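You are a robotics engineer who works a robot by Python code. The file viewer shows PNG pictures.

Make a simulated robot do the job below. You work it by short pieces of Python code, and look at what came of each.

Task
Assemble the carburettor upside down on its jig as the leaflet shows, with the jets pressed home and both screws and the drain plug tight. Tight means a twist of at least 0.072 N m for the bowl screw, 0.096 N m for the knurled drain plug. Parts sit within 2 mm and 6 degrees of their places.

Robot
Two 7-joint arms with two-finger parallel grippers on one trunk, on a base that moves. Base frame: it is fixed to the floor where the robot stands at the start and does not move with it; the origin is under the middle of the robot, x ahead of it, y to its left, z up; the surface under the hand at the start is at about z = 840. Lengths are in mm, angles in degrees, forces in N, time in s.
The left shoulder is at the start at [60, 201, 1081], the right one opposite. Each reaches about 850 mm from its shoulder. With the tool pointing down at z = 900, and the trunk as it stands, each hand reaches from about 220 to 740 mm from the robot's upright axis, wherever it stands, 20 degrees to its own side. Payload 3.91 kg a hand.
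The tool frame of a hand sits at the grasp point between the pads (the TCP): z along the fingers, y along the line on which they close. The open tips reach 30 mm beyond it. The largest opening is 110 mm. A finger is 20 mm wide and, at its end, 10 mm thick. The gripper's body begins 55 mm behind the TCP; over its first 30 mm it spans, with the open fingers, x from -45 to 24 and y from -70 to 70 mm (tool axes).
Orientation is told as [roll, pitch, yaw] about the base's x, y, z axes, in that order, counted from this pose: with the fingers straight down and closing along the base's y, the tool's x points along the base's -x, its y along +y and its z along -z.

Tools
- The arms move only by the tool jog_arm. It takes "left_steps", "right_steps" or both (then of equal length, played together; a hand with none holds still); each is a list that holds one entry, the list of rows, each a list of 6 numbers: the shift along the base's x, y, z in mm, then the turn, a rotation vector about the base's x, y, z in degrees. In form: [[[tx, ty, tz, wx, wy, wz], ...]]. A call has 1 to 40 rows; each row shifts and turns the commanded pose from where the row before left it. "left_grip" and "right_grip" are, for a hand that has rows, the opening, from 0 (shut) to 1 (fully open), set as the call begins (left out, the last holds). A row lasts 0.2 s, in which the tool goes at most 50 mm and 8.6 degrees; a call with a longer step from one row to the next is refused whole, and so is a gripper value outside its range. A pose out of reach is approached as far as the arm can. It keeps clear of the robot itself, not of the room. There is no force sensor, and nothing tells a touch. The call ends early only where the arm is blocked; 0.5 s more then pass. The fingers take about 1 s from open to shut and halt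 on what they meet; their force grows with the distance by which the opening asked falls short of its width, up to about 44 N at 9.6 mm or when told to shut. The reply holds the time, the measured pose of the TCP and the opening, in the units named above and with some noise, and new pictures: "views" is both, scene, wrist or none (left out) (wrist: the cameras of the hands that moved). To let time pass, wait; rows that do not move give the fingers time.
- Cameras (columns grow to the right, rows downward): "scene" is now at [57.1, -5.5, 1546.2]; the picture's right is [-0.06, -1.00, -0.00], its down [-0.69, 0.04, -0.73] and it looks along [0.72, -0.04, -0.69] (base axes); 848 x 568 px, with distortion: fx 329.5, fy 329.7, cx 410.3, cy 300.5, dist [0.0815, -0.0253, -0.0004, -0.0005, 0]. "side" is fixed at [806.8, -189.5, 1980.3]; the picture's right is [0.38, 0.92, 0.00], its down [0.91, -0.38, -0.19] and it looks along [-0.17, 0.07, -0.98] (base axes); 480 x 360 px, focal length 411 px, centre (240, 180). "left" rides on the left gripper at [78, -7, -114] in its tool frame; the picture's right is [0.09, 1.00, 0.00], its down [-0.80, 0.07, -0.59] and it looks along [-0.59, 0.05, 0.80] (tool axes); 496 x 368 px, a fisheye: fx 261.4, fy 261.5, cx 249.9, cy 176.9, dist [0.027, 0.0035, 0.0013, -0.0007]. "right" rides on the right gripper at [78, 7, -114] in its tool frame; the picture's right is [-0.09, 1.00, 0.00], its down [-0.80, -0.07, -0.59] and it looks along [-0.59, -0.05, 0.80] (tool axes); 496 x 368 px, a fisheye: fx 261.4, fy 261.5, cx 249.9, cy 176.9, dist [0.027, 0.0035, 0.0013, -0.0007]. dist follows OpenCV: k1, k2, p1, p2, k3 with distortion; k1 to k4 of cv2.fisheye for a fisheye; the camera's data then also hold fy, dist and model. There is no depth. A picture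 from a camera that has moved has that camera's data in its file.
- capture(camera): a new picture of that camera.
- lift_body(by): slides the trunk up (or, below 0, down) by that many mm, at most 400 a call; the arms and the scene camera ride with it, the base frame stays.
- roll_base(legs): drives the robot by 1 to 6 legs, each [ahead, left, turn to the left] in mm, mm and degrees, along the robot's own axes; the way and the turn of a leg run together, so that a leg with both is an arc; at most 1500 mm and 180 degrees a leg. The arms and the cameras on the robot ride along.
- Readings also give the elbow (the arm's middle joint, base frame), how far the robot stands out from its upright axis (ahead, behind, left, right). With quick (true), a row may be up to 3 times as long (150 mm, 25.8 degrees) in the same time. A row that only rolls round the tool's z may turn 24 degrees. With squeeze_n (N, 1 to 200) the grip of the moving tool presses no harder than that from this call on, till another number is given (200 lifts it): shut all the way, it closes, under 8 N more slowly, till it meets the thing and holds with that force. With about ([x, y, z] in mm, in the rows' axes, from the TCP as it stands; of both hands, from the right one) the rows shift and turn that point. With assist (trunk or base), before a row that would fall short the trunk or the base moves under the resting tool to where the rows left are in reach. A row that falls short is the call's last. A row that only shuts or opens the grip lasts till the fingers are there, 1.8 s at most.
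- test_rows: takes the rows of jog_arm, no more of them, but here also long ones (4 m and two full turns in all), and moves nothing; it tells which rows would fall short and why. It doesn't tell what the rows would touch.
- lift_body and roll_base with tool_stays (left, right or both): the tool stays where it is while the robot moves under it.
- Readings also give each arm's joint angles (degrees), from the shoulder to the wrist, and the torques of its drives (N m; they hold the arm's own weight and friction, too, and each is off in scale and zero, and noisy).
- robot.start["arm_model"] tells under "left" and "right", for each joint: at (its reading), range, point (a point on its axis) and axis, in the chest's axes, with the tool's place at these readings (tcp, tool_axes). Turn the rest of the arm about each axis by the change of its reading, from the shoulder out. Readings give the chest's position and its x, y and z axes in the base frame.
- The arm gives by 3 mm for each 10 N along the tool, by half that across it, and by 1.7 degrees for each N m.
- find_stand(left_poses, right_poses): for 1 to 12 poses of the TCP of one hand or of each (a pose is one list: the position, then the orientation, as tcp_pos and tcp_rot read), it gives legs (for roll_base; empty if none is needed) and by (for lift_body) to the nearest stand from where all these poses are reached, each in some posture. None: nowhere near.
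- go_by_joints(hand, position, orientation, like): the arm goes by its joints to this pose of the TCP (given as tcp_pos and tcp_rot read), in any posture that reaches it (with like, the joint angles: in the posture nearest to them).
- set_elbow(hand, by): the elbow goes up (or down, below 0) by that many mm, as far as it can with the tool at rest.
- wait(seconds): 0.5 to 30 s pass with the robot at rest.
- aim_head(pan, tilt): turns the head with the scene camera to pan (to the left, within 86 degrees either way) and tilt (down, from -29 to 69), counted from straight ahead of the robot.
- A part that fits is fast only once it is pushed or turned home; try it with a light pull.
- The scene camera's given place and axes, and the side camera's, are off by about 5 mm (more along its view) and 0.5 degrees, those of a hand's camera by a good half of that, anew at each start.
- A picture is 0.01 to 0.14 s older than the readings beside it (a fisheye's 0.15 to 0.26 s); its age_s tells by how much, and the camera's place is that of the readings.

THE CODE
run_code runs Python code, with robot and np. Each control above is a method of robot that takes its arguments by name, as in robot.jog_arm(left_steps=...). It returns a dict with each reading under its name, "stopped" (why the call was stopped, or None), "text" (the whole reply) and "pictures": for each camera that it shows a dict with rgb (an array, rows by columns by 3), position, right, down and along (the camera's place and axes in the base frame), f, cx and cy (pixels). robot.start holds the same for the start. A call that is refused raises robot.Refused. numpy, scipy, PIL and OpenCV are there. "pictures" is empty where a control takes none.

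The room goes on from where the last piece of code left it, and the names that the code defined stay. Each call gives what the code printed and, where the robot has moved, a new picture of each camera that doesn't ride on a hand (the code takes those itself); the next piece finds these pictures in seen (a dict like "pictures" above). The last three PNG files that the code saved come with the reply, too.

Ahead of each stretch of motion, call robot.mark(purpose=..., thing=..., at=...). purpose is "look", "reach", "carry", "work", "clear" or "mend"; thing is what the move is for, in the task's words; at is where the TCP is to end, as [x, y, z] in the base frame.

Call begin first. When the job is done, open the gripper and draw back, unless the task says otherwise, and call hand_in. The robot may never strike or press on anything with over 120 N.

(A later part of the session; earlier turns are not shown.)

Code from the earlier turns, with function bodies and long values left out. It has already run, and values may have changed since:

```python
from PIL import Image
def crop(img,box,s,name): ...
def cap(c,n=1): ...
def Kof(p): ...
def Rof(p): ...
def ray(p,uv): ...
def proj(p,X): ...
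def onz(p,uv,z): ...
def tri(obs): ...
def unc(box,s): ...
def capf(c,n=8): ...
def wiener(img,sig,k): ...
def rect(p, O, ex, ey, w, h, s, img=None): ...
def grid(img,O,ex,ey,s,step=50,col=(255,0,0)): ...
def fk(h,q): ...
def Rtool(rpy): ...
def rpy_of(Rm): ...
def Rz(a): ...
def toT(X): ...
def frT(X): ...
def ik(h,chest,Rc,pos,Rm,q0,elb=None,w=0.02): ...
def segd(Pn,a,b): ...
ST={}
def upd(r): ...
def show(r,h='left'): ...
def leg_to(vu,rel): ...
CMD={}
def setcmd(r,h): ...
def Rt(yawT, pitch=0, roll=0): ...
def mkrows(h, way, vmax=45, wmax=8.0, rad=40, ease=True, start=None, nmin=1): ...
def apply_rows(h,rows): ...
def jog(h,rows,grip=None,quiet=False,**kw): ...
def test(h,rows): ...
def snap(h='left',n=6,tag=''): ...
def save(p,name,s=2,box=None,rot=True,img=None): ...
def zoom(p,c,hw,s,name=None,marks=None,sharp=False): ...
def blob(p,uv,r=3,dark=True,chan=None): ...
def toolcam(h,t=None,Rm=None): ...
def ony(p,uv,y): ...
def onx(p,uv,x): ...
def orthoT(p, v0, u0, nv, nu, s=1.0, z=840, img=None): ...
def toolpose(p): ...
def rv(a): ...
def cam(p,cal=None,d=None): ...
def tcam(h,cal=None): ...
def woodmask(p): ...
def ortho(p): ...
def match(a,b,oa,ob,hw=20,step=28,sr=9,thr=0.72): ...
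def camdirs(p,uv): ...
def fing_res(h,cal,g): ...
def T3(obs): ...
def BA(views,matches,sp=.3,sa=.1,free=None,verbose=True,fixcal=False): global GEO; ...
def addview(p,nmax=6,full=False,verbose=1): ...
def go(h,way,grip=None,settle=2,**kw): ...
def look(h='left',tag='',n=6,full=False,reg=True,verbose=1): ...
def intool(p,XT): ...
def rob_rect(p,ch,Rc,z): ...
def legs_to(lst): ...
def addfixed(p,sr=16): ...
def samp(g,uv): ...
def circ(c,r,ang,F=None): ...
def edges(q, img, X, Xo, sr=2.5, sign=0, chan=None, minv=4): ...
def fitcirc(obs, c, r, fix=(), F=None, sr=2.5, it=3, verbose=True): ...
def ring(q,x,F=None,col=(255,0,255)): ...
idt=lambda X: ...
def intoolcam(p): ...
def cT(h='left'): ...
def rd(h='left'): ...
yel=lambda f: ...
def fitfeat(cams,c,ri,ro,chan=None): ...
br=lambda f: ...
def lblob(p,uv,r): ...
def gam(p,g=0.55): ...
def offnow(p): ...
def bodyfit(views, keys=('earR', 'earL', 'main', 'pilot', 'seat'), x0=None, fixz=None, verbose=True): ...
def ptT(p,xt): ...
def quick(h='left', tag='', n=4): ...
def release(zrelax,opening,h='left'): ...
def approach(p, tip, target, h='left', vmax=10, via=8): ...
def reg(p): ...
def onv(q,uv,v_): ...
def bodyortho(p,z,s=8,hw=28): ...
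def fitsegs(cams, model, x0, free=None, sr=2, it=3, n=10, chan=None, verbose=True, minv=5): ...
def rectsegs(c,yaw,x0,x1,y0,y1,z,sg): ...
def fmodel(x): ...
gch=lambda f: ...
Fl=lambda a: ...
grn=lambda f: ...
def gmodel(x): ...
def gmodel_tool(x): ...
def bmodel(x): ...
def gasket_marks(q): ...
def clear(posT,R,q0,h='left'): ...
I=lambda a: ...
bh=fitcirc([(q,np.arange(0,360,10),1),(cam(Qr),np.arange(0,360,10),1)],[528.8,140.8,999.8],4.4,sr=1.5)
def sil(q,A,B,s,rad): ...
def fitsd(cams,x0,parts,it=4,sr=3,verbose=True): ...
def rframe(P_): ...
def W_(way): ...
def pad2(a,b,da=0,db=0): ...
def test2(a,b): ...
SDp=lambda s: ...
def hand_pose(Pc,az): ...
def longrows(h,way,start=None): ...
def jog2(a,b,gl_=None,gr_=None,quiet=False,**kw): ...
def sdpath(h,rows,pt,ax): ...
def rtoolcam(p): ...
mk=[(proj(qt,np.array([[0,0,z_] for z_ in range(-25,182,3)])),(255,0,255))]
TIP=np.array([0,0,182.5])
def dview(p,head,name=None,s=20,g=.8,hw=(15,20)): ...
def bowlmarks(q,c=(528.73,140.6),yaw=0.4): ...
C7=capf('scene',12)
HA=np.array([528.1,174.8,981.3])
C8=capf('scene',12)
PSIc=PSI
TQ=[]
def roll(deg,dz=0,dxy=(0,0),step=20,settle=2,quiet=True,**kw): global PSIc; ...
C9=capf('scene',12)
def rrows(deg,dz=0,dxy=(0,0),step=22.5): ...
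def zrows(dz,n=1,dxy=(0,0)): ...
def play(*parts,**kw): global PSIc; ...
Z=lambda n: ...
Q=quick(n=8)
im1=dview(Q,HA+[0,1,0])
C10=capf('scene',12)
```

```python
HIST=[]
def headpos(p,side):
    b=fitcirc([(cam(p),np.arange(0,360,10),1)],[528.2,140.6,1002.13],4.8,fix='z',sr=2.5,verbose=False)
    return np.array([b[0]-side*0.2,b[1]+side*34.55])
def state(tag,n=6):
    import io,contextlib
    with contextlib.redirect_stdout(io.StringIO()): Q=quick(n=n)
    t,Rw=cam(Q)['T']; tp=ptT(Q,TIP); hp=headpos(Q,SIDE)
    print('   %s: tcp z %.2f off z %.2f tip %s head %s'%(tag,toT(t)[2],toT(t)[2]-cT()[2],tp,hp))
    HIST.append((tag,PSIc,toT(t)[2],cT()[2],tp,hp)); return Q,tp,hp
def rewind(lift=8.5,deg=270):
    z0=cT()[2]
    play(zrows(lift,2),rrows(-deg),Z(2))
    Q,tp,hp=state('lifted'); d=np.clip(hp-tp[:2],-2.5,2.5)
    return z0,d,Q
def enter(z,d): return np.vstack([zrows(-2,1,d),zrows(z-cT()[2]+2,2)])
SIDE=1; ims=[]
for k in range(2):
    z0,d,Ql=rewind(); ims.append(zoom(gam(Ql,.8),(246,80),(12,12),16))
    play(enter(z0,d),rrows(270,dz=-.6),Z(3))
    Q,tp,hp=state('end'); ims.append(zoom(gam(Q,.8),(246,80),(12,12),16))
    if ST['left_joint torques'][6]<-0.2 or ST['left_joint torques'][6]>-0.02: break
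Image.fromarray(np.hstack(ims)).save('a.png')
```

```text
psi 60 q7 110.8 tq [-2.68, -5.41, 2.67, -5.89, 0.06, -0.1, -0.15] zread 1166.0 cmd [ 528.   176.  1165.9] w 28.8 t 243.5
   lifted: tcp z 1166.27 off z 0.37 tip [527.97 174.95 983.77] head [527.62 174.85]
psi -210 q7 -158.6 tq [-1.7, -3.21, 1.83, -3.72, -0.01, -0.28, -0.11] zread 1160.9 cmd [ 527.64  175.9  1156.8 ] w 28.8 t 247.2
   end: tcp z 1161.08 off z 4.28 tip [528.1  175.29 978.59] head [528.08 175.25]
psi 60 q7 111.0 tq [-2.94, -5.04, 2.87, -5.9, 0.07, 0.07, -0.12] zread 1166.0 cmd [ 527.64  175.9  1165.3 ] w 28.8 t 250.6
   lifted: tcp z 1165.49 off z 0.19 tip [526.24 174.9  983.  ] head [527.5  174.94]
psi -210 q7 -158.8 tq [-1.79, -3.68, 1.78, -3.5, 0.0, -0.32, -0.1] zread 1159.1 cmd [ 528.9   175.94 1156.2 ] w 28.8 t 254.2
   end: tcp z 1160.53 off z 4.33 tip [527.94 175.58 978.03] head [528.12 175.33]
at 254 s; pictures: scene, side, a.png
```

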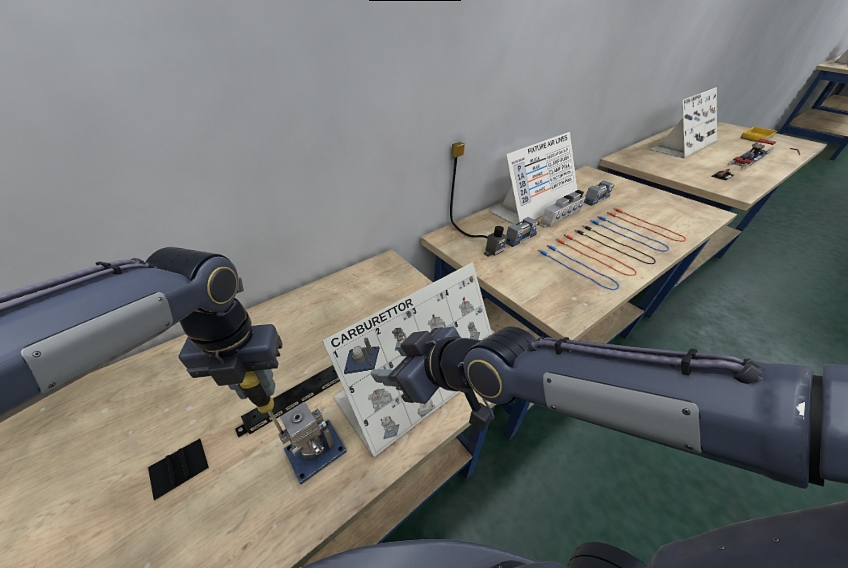

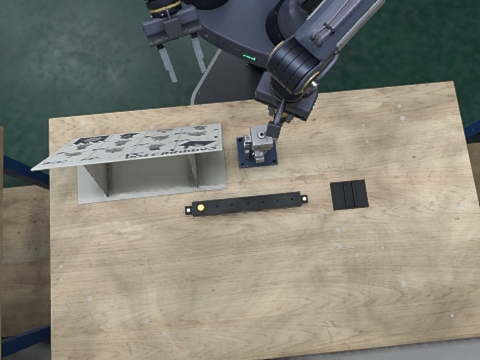

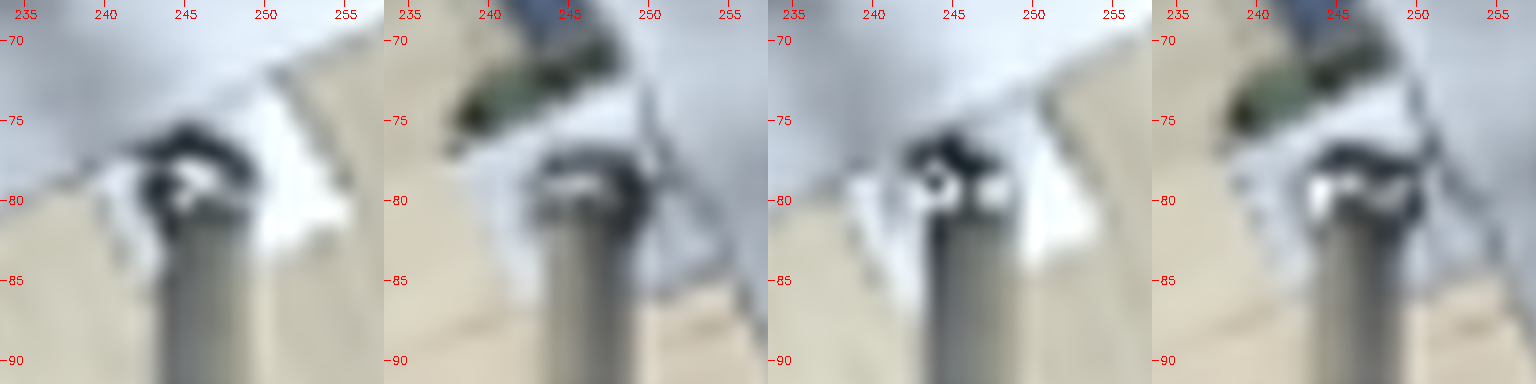

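```python
def careful(nstrokes,step=90,th=-0.175):
    ims=[]
    for k in range(nstrokes):
        z0,d,Ql=rewind(); first=True
        for j in range(int(270/step)):
            parts=[enter(z0,d)] if first else []; first=False
            r=play(*parts,rrows(step,dz=-.8*step/360),Z(1))
            if r['left_joint torques'][6]<th or r['stopped']:
                Q,tp,hp=state('resist'); return Q,True
        Q,tp,hp=state('end')
        if HIST[-1][2]-HIST[-1][3]>5.0: return Q,True
    return Q,False
Q,hit=careful(2)
zoom(gam(Q,.8),(246,80),(20,20),16,'a.png')
```

```text
psi 60 q7 111.0 tq [-2.98, -5.76, 2.88, -5.99, 0.05, 0.08, -0.08] zread 1164.3 cmd [ 528.9   175.94 1164.7 ] w 28.8 t 257.7
   lifted: tcp z 1164.10 off z -0.60 tip [529.1  175.17 981.6 ] head [527.63 175.25]
psi -30 q7 21.3 tq [-1.77, -1.77, 1.66, -2.89, 0.22, 0.03, -0.07] zread 1159.8 cmd [ 527.44  176.01 1156.  ] w 28.8 t 259.7
psi -120 q7 -69.0 tq [-1.64, -2.92, 1.76, -2.68, -0.06, -0.35, -0.13] zread 1159.1 cmd [ 527.44  176.01 1155.8 ] w 28.8 t 261.1
psi -210 q7 -158.6 tq [-1.49, -2.99, 1.59, -3.04, 0.23, -0.38, -0.14] zread 1158.9 cmd [ 527.44  176.01 1155.6 ] w 28.8 t 262.4
   end: tcp z 1160.34 off z 4.74 tip [528.09 175.74 977.84] head [528.09 175.68]
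psi 60 q7 111.0 tq [-2.61, -5.56, 2.75, -5.89, 0.09, 0.05, -0.14] zread 1163.3 cmd [ 527.44  176.01 1164.1 ] w 28.8 t 265.8
   lifted: tcp z 1162.60 off z -1.50 tip [527.63 174.35 980.1 ] head [527.63 175.24]
psi -30 q7 20.9 tq [-1.03, -1.68, 1.24, -2.68, 0.16, 0.14, -0.18] zread 1158.2 cmd [ 527.44  176.9  1155.4 ] w 28.8 t 267.8
   resist: tcp z 1159.61 off z 4.21 tip [528.53 176.43 977.11] head [528.22 176.7 ]
at 268 s; pictures: scene, side, a.png
```

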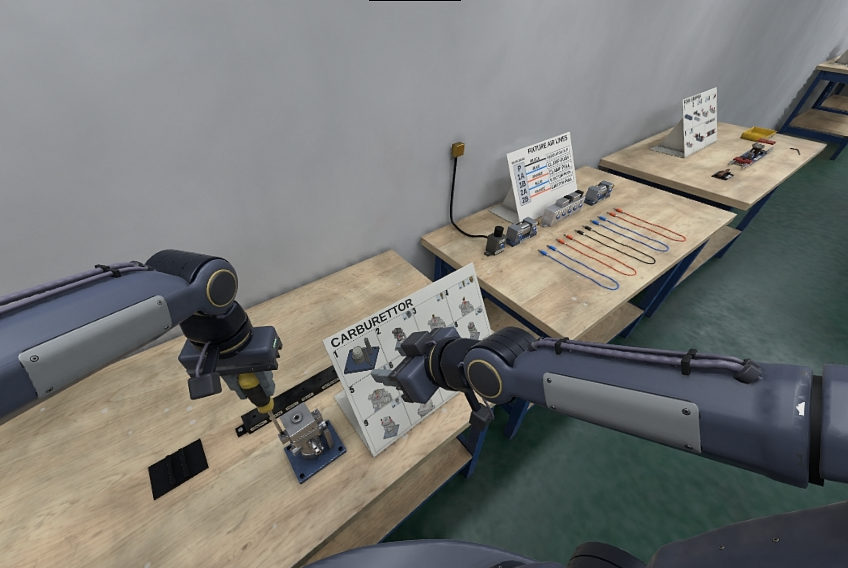

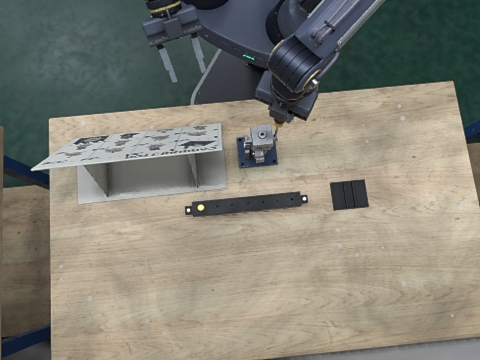

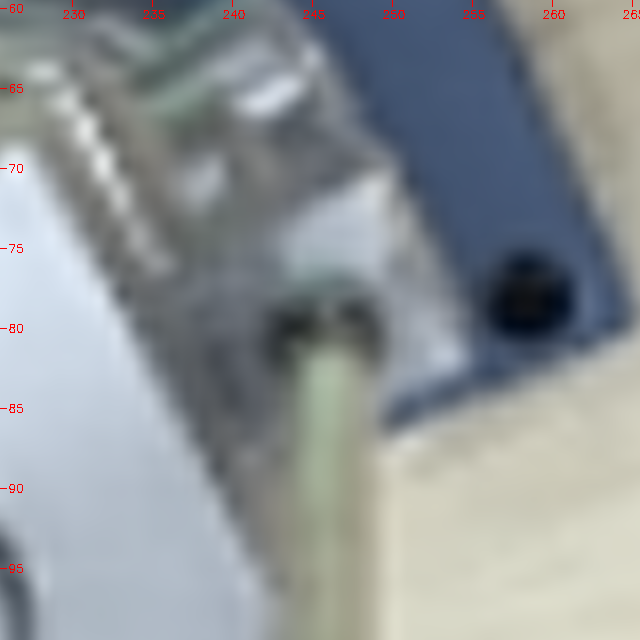

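```python
def creep(total,step=30,th=-0.22,dzf=0):
    done=0
    while done<total-1 and ST['left_joint angles'][6]-step>-168:
        r=play(rrows(step,dz=dzf*step/360,step=15),Z(2)); done+=step
        if r['left_joint torques'][6]<th or r['stopped']: break
creep(180,step=45)
Q,tp,hp=state('creep')
zoom(gam(Q,.8),(246,80),(20,20),16,'a.png')
```

```text
psi -75 q7 -23.9 tq [-1.09, -2.0, 1.25, -2.77, 0.15, 0.18, -0.19] zread 1158.1 cmd [ 527.44  176.9  1155.4 ] w 28.8 t 269.0
psi -120 q7 -68.7 tq [-1.73, -1.84, 1.68, -2.78, -0.06, -0.14, -0.22] zread 1158.0 cmd [ 527.44  176.9  1155.4 ] w 28.8 t 270.1
psi -165 q7 -113.4 tq [-2.21, -2.33, 1.93, -2.73, 0.33, 0.15, -0.23] zread 1158.7 cmd [ 527.44  176.9  1155.4 ] w 28.8 t 271.4
   creep: tcp z 1158.72 off z 3.32 tip [529.49 177.19 976.23] head [528.94 178.09]
at 271 s; pictures: scene, side, a.png
```

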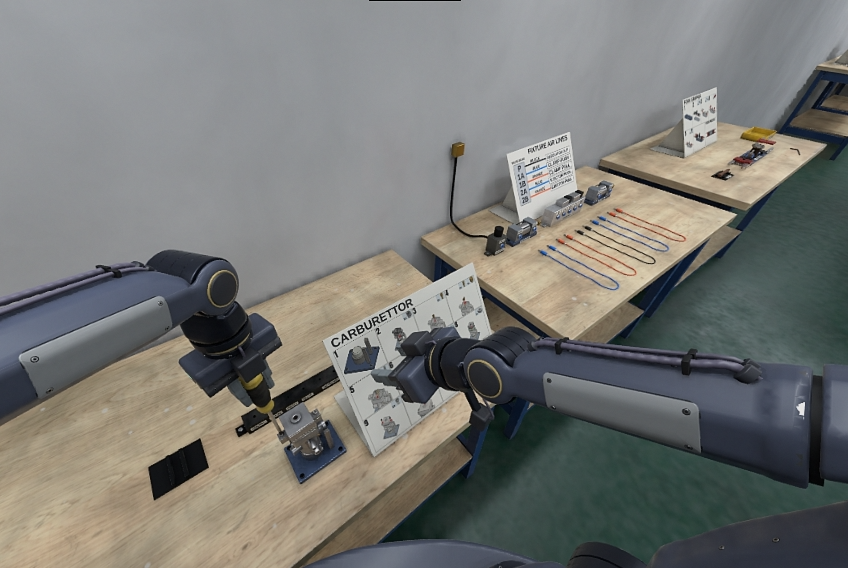

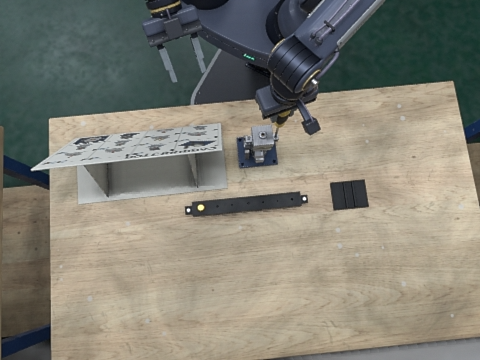

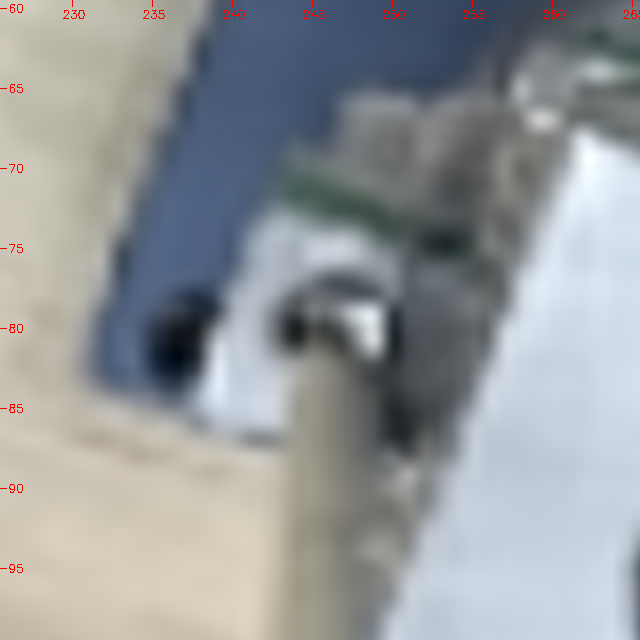

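```python
r=play(rrows(45,dxy=(-0.3,-2.0),step=12),Z(2))
tq_=[r['left_joint torques'][6]]
Q,tp,hp=state('creep')
r=upd(robot.wait(seconds=0.5)); print(r['left_joint torques'])
zoom(gam(Q,.8),(246,80),(20,20),16,'a.png')
C11=capf('scene',12)
Image.fromarray(np.hstack([zoom(p,(296,424),(28,24),14) for p in (C7,C11)])).save('b.png')
```

```text
psi -210 q7 -157.9 tq [-1.94, -2.63, 1.74, -2.55, 0.45, -0.29, -0.21] zread 1158.7 cmd [ 527.14  174.9  1155.4 ] w 28.8 t 273.1
   creep: tcp z 1159.82 off z 4.42 tip [529.47 174.87 977.33] head [528.71 175.08]
[-1.71, -2.31, 1.71, -2.78, 0.57, -0.02, -0.17]
at 277 s; pictures: scene, side, a.png, b.png
```

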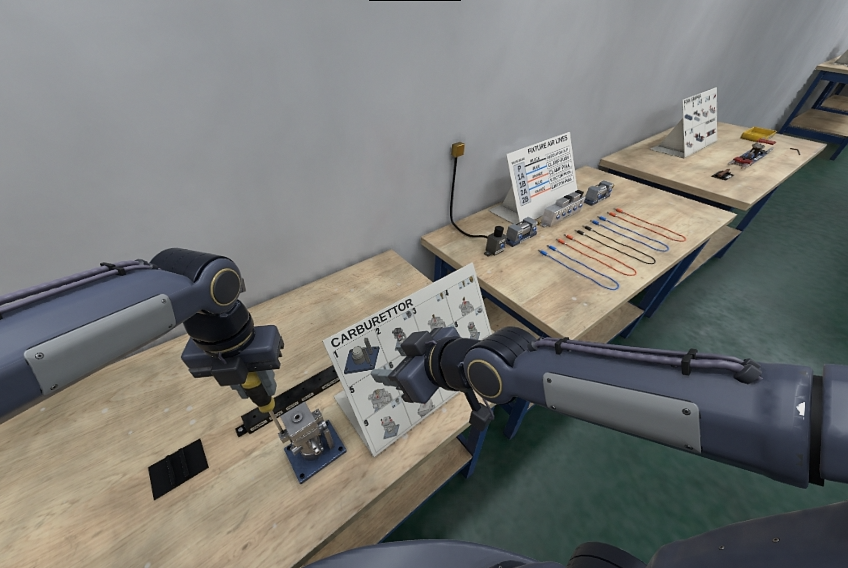

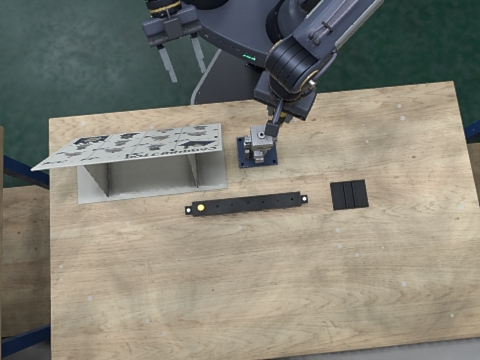

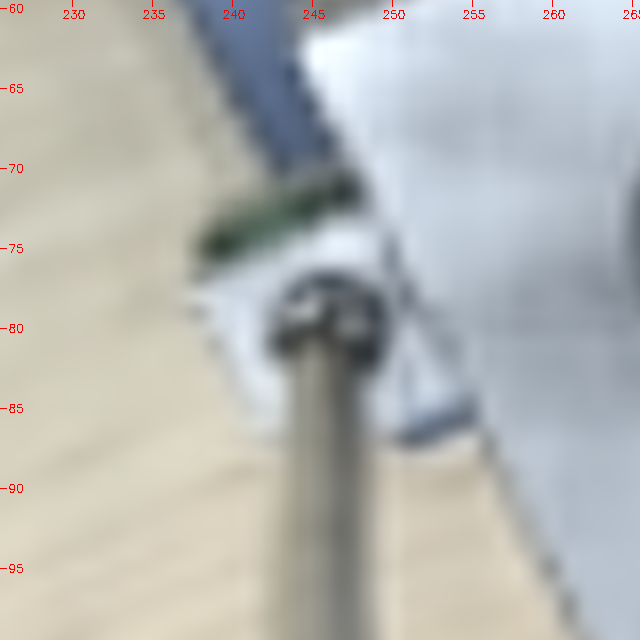

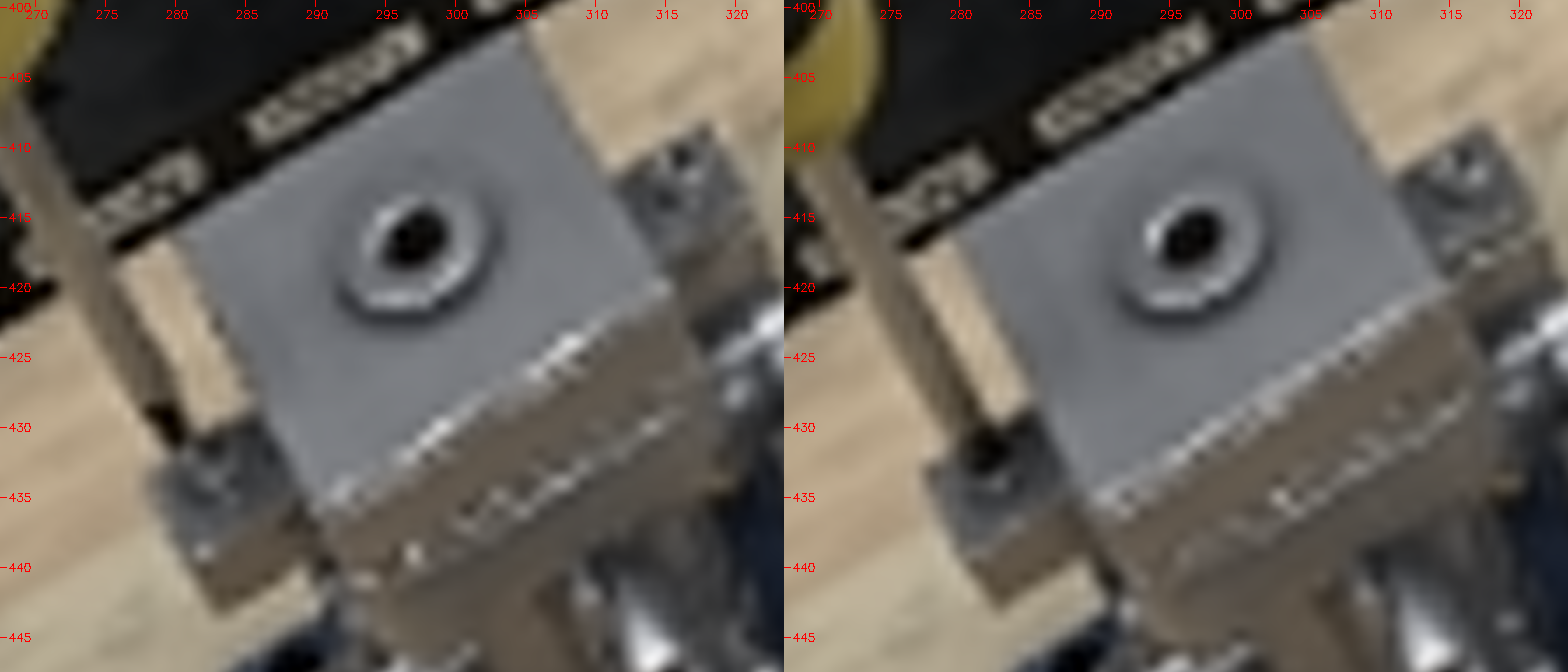

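```python
z0,d,Ql=rewind(lift=10,deg=180)
r=play(enter(z0+.3,d),rrows(45,dxy=(0,-1.0),step=15),Z(2))
if r['left_joint torques'][6]>-0.27: creep(135,step=45,th=-0.27)
Q,tp,hp=state('creep')
Image.fromarray(np.hstack([zoom(gam(p,.8),(246,80),(16,16),20) for p in (Ql,Q)])).save('a.png')
```

```text
psi -30 q7 21.2 tq [-2.62, -5.03, 2.61, -6.3, 0.12, 0.08, -0.15] zread 1165.1 cmd [ 527.14  174.9  1165.4 ] w 28.8 t 279.3
   lifted: tcp z 1165.40 off z 0.00 tip [527.85 174.89 982.91] head [528.42 175.7 ]
psi -75 q7 -23.2 tq [-1.11, -2.23, 1.46, -2.28, 0.51, -0.69, -0.17] zread 1159.0 cmd [ 527.71  174.71 1155.7 ] w 28.8 t 282.6
psi -120 q7 -68.4 tq [-2.42, -2.68, 2.32, -3.46, 0.23, -0.17, -0.17] zread 1158.1 cmd [ 527.71  174.71 1155.7 ] w 28.8 t 283.7
psi -165 q7 -113.3 tq [-1.9, -3.27, 1.97, -3.1, 0.22, -0.48, -0.22] zread 1158.9 cmd [ 527.71  174.71 1155.7 ] w 28.8 t 284.9
psi -210 q7 -155.7 tq [-3.23, -2.64, 3.16, -1.64, 0.22, -0.4, -1.39] zread 1158.0 cmd [ 527.71  174.71 1155.7 ] w 30.2 t 286.0
   creep: tcp z 1159.37 off z 3.67 tip [529.57 175.95 976.88] head [531.01 176.24]
at 287 s; pictures: scene, side, a.png
```

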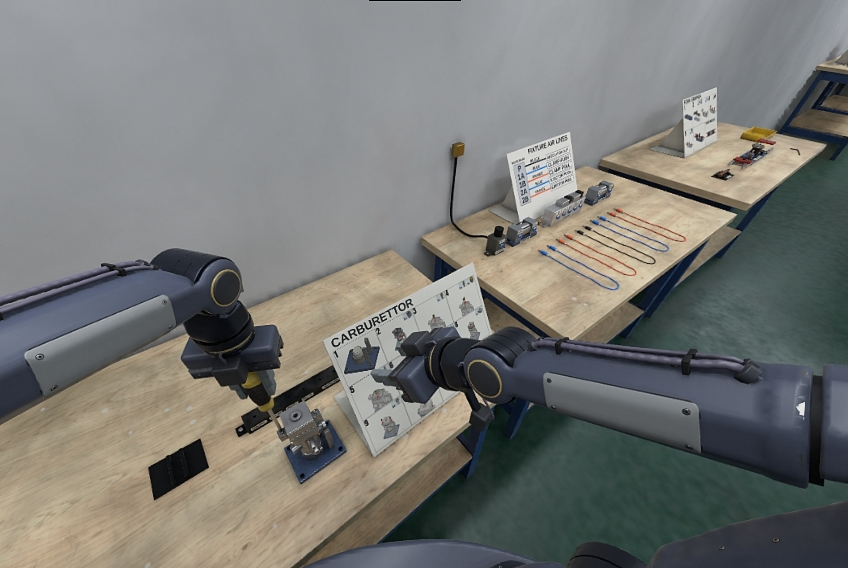

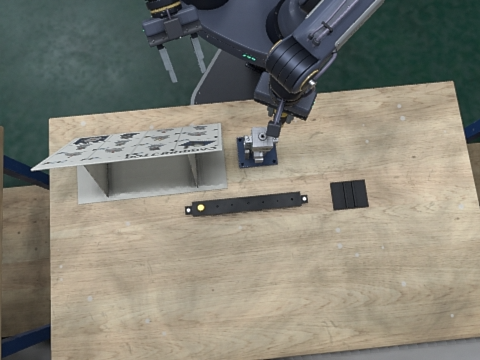

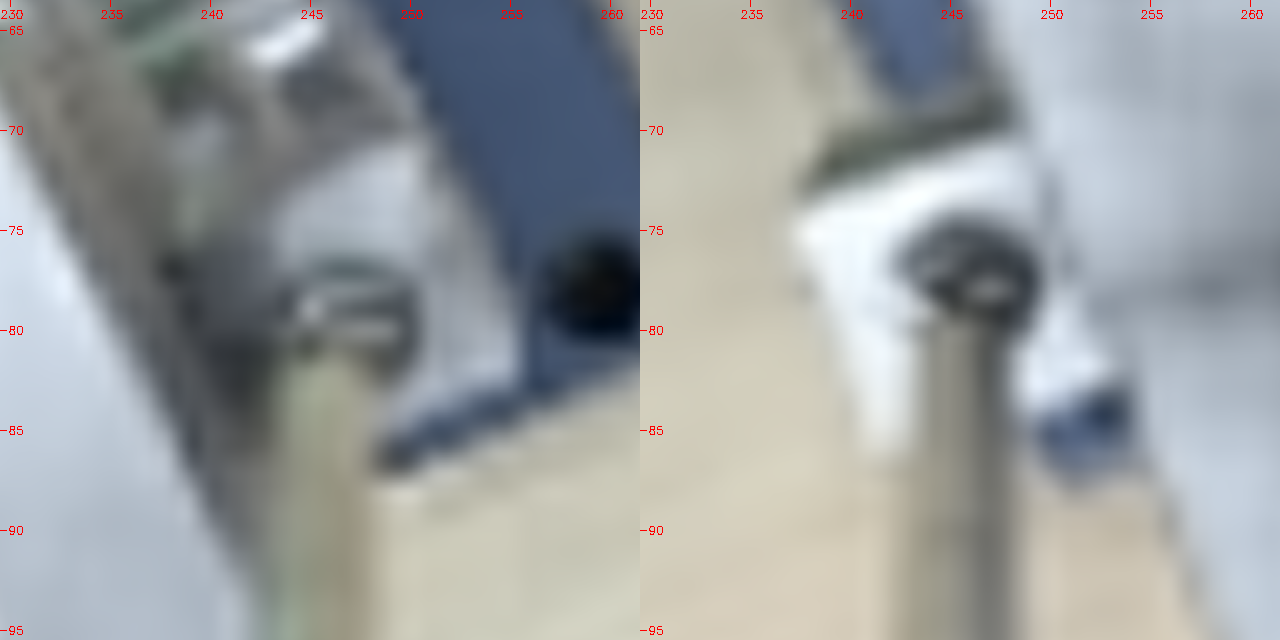

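```python
for k in range(5):
    tq7=ST['left_joint torques'][6]
    if tq7>-0.2: break
    r=play(rrows(-(5 if tq7<-0.9 else 3 if tq7<-.45 else 2),dz=0.3),Z(2))
Q,tp,hp=state('relieved')
q=cam(Q)
Image.fromarray(np.hstack([zoom(Q,(268,75),(45,45),8),zoom(Q,(268,75),(45,45),8,marks=bowlmarks(q,(528.2,140.4)))])).save('a.png')
Image.fromarray(np.hstack([zoom(gam(p,.8),(246,140),(45,80),6,marks=mk) for p in (Ql,Q)])).save('b.png')
```

```text
psi -205 q7 -153.6 tq [-2.05, -3.22, 1.9, -3.5, 0.22, -0.07, -0.19] zread 1157.4 cmd [ 527.71  174.71 1156.  ] w 30.2 t 291.5
   relieved: tcp z 1158.18 off z 2.18 tip [528.44 174.18 975.69] head [526.11 173.4 ]
at 292 s; pictures: scene, side, a.png, b.png
```

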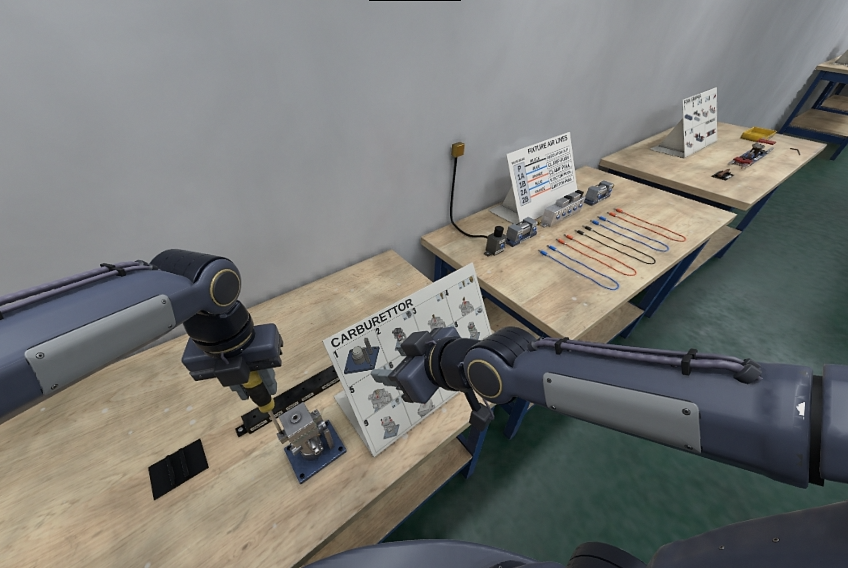

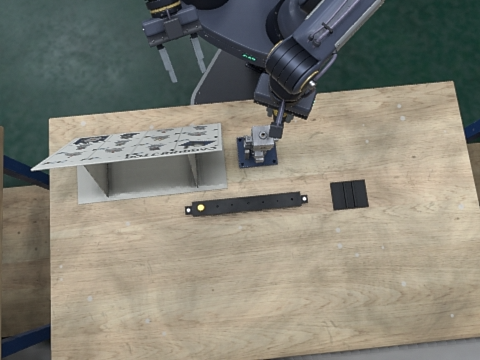

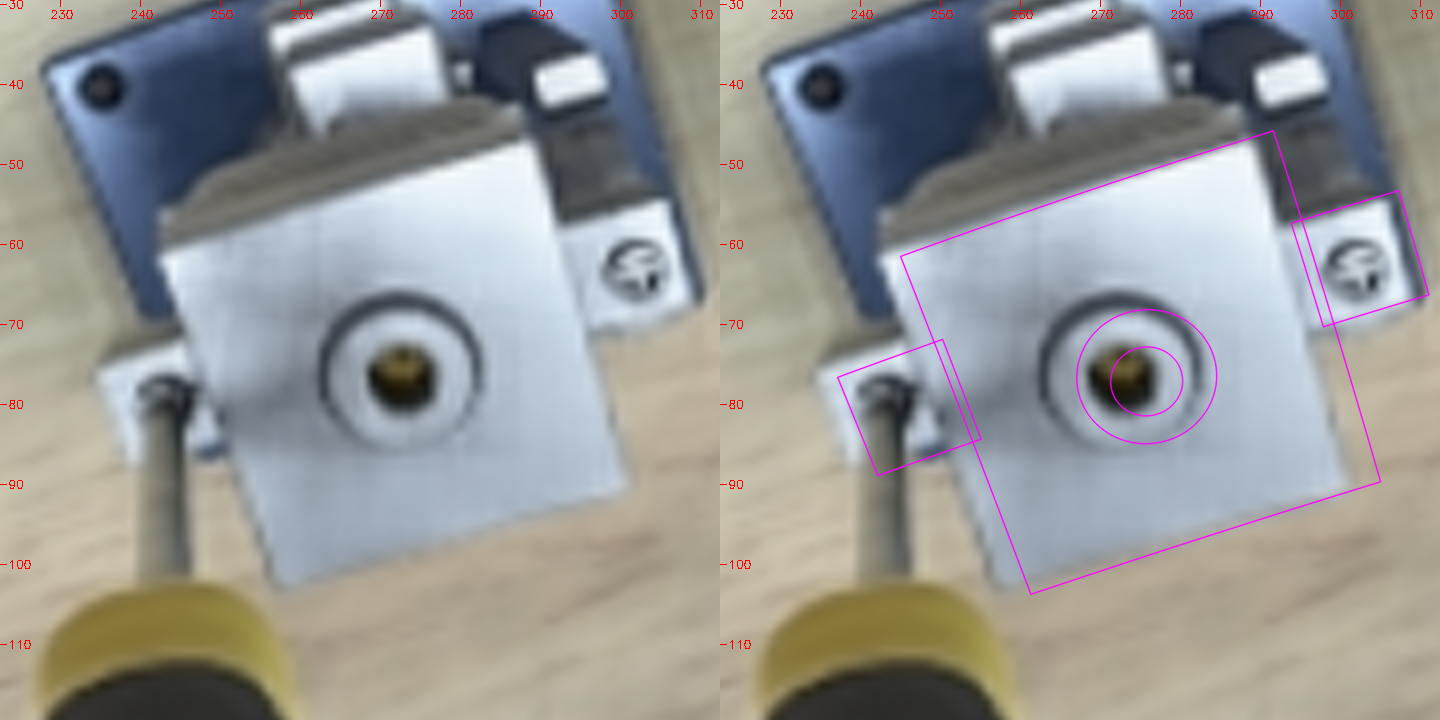

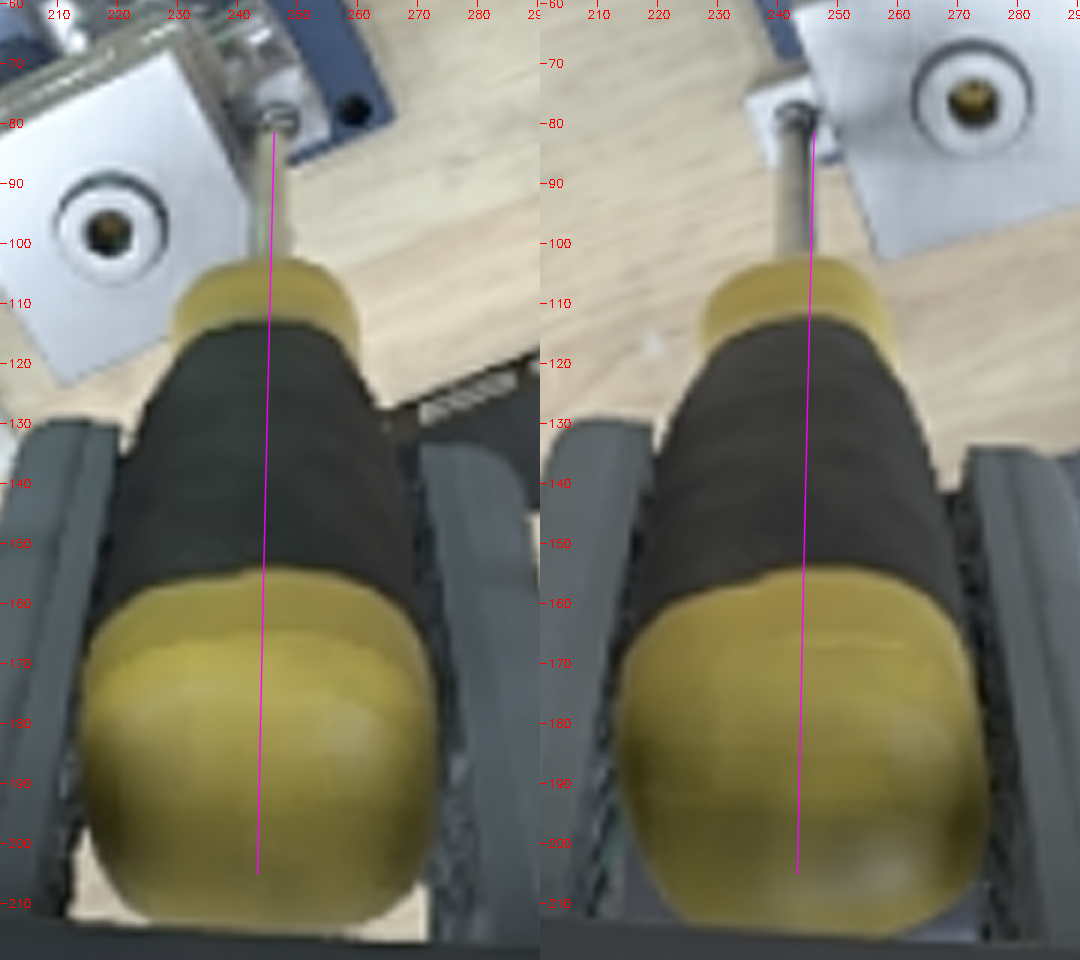

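```python
r=play(zrows(3,1,(0,-1.0)),zrows(9,2),Z(2))
Q,tp,hp=state('lifted',n=8)
q=cam(Q)
Image.fromarray(np.hstack([zoom(Q,(268,72),(45,45),8),zoom(Q,(268,72),(45,45),8,marks=bowlmarks(q,(528.2,140.4)))])).save('a.png')
Image.fromarray(np.hstack([zoom(gam(p,.8),(246,140),(45,80),6,marks=mk) for p in (Ql,Q)])).save('b.png')
zoom(gam(Q,.8),(246,86),(14,22),22,'c.png')
```

```text
psi -205 q7 -153.6 tq [-2.26, -6.87, 2.64, -7.13, -0.14, 0.61, -0.18] zread 1165.9 cmd [ 527.71  173.71 1168.  ] w 30.1 t 295.9
   lifted: tcp z 1167.95 off z -0.05 tip [528.67 172.87 985.45] head [529.17 174.65]
at 297 s; pictures: scene, side, a.png, b.png, c.png
```

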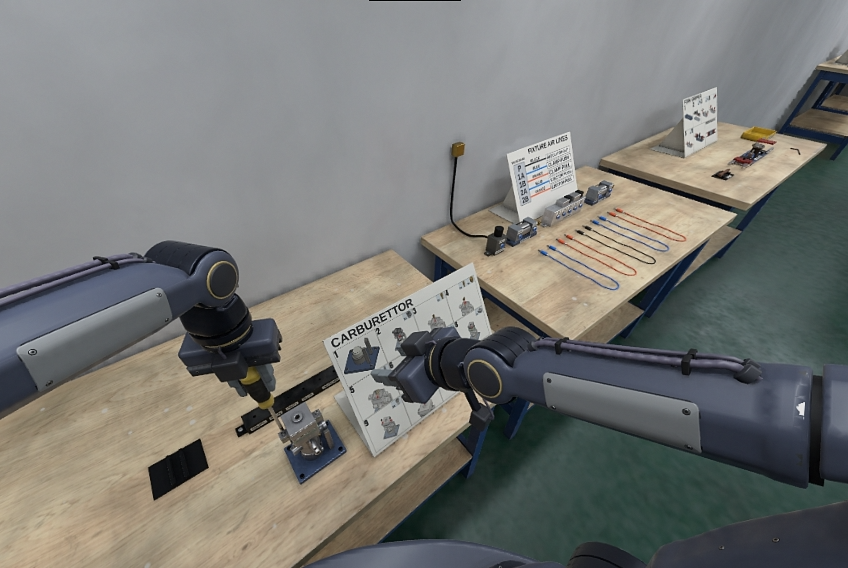

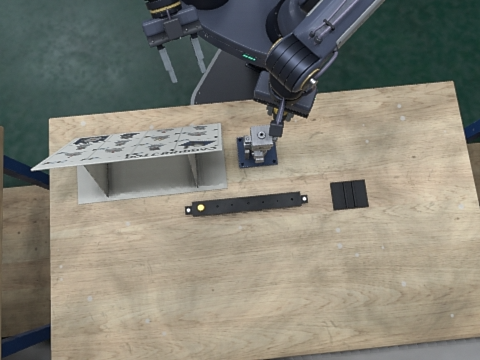

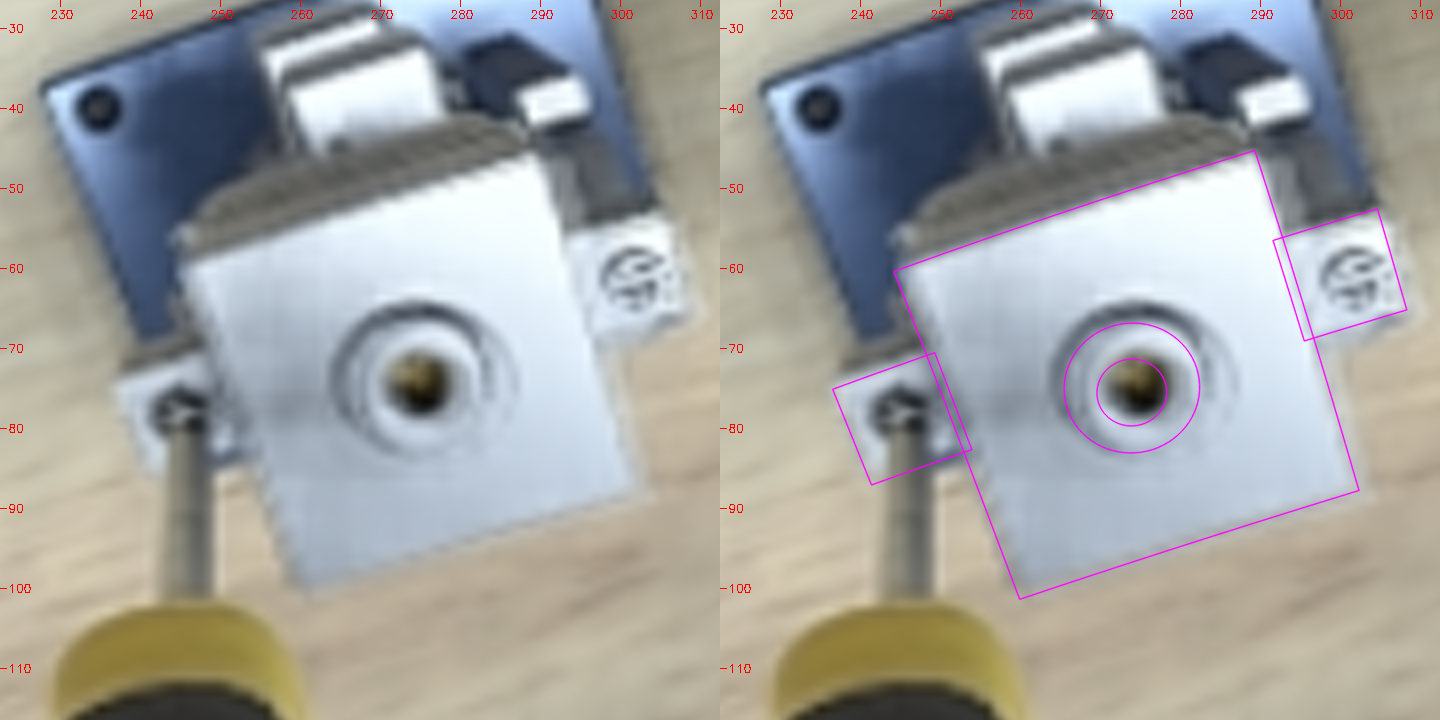

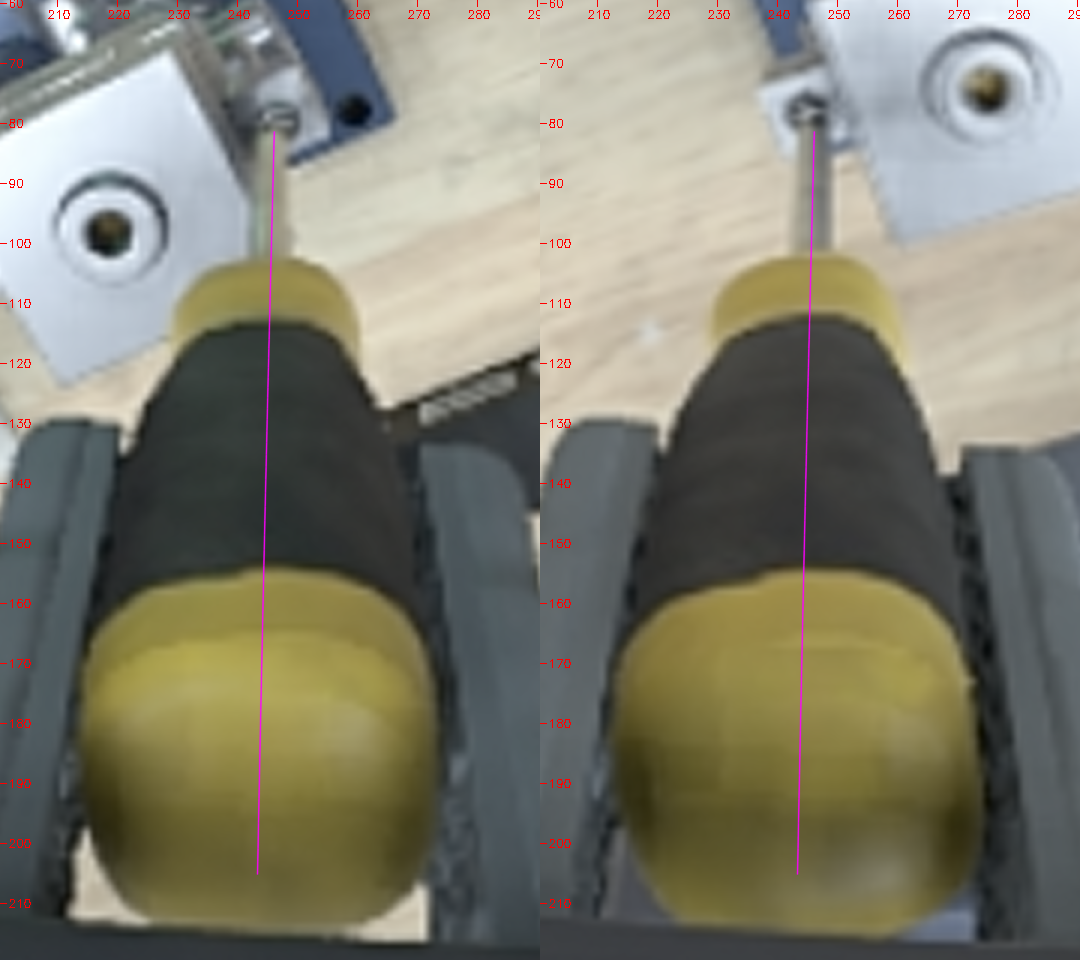

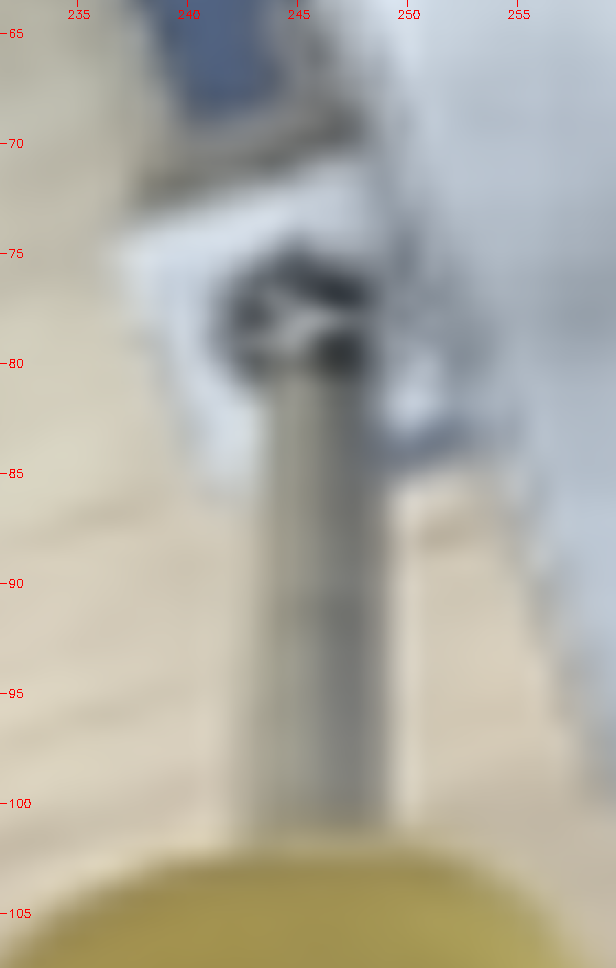

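```python
Q,tp,hp=state('lifted',n=8); print('sd',Q['sd'])
q=cam(Q)
Image.fromarray(np.hstack([zoom(Q,(268,72),(45,45),8),zoom(Q,(268,72),(45,45),8,marks=bowlmarks(q,(528.2,140.4)))])).save('a.png')
zoom(gam(Q,.8),(246,86),(14,22),22,'c.png')
C12=capf('scene',12)
Image.fromarray(np.hstack([zoom(p,(302,434),(32,36),12) for p in (C7,C12)])).save('b.png')
```

```text
lifted: tcp z 1168.58 off z 0.58 tip [528.49 173.21 986.08] head [528.89 175.15]
sd 6.243561744689941
at 297 s; pictures: a.png, c.png, b.png
```

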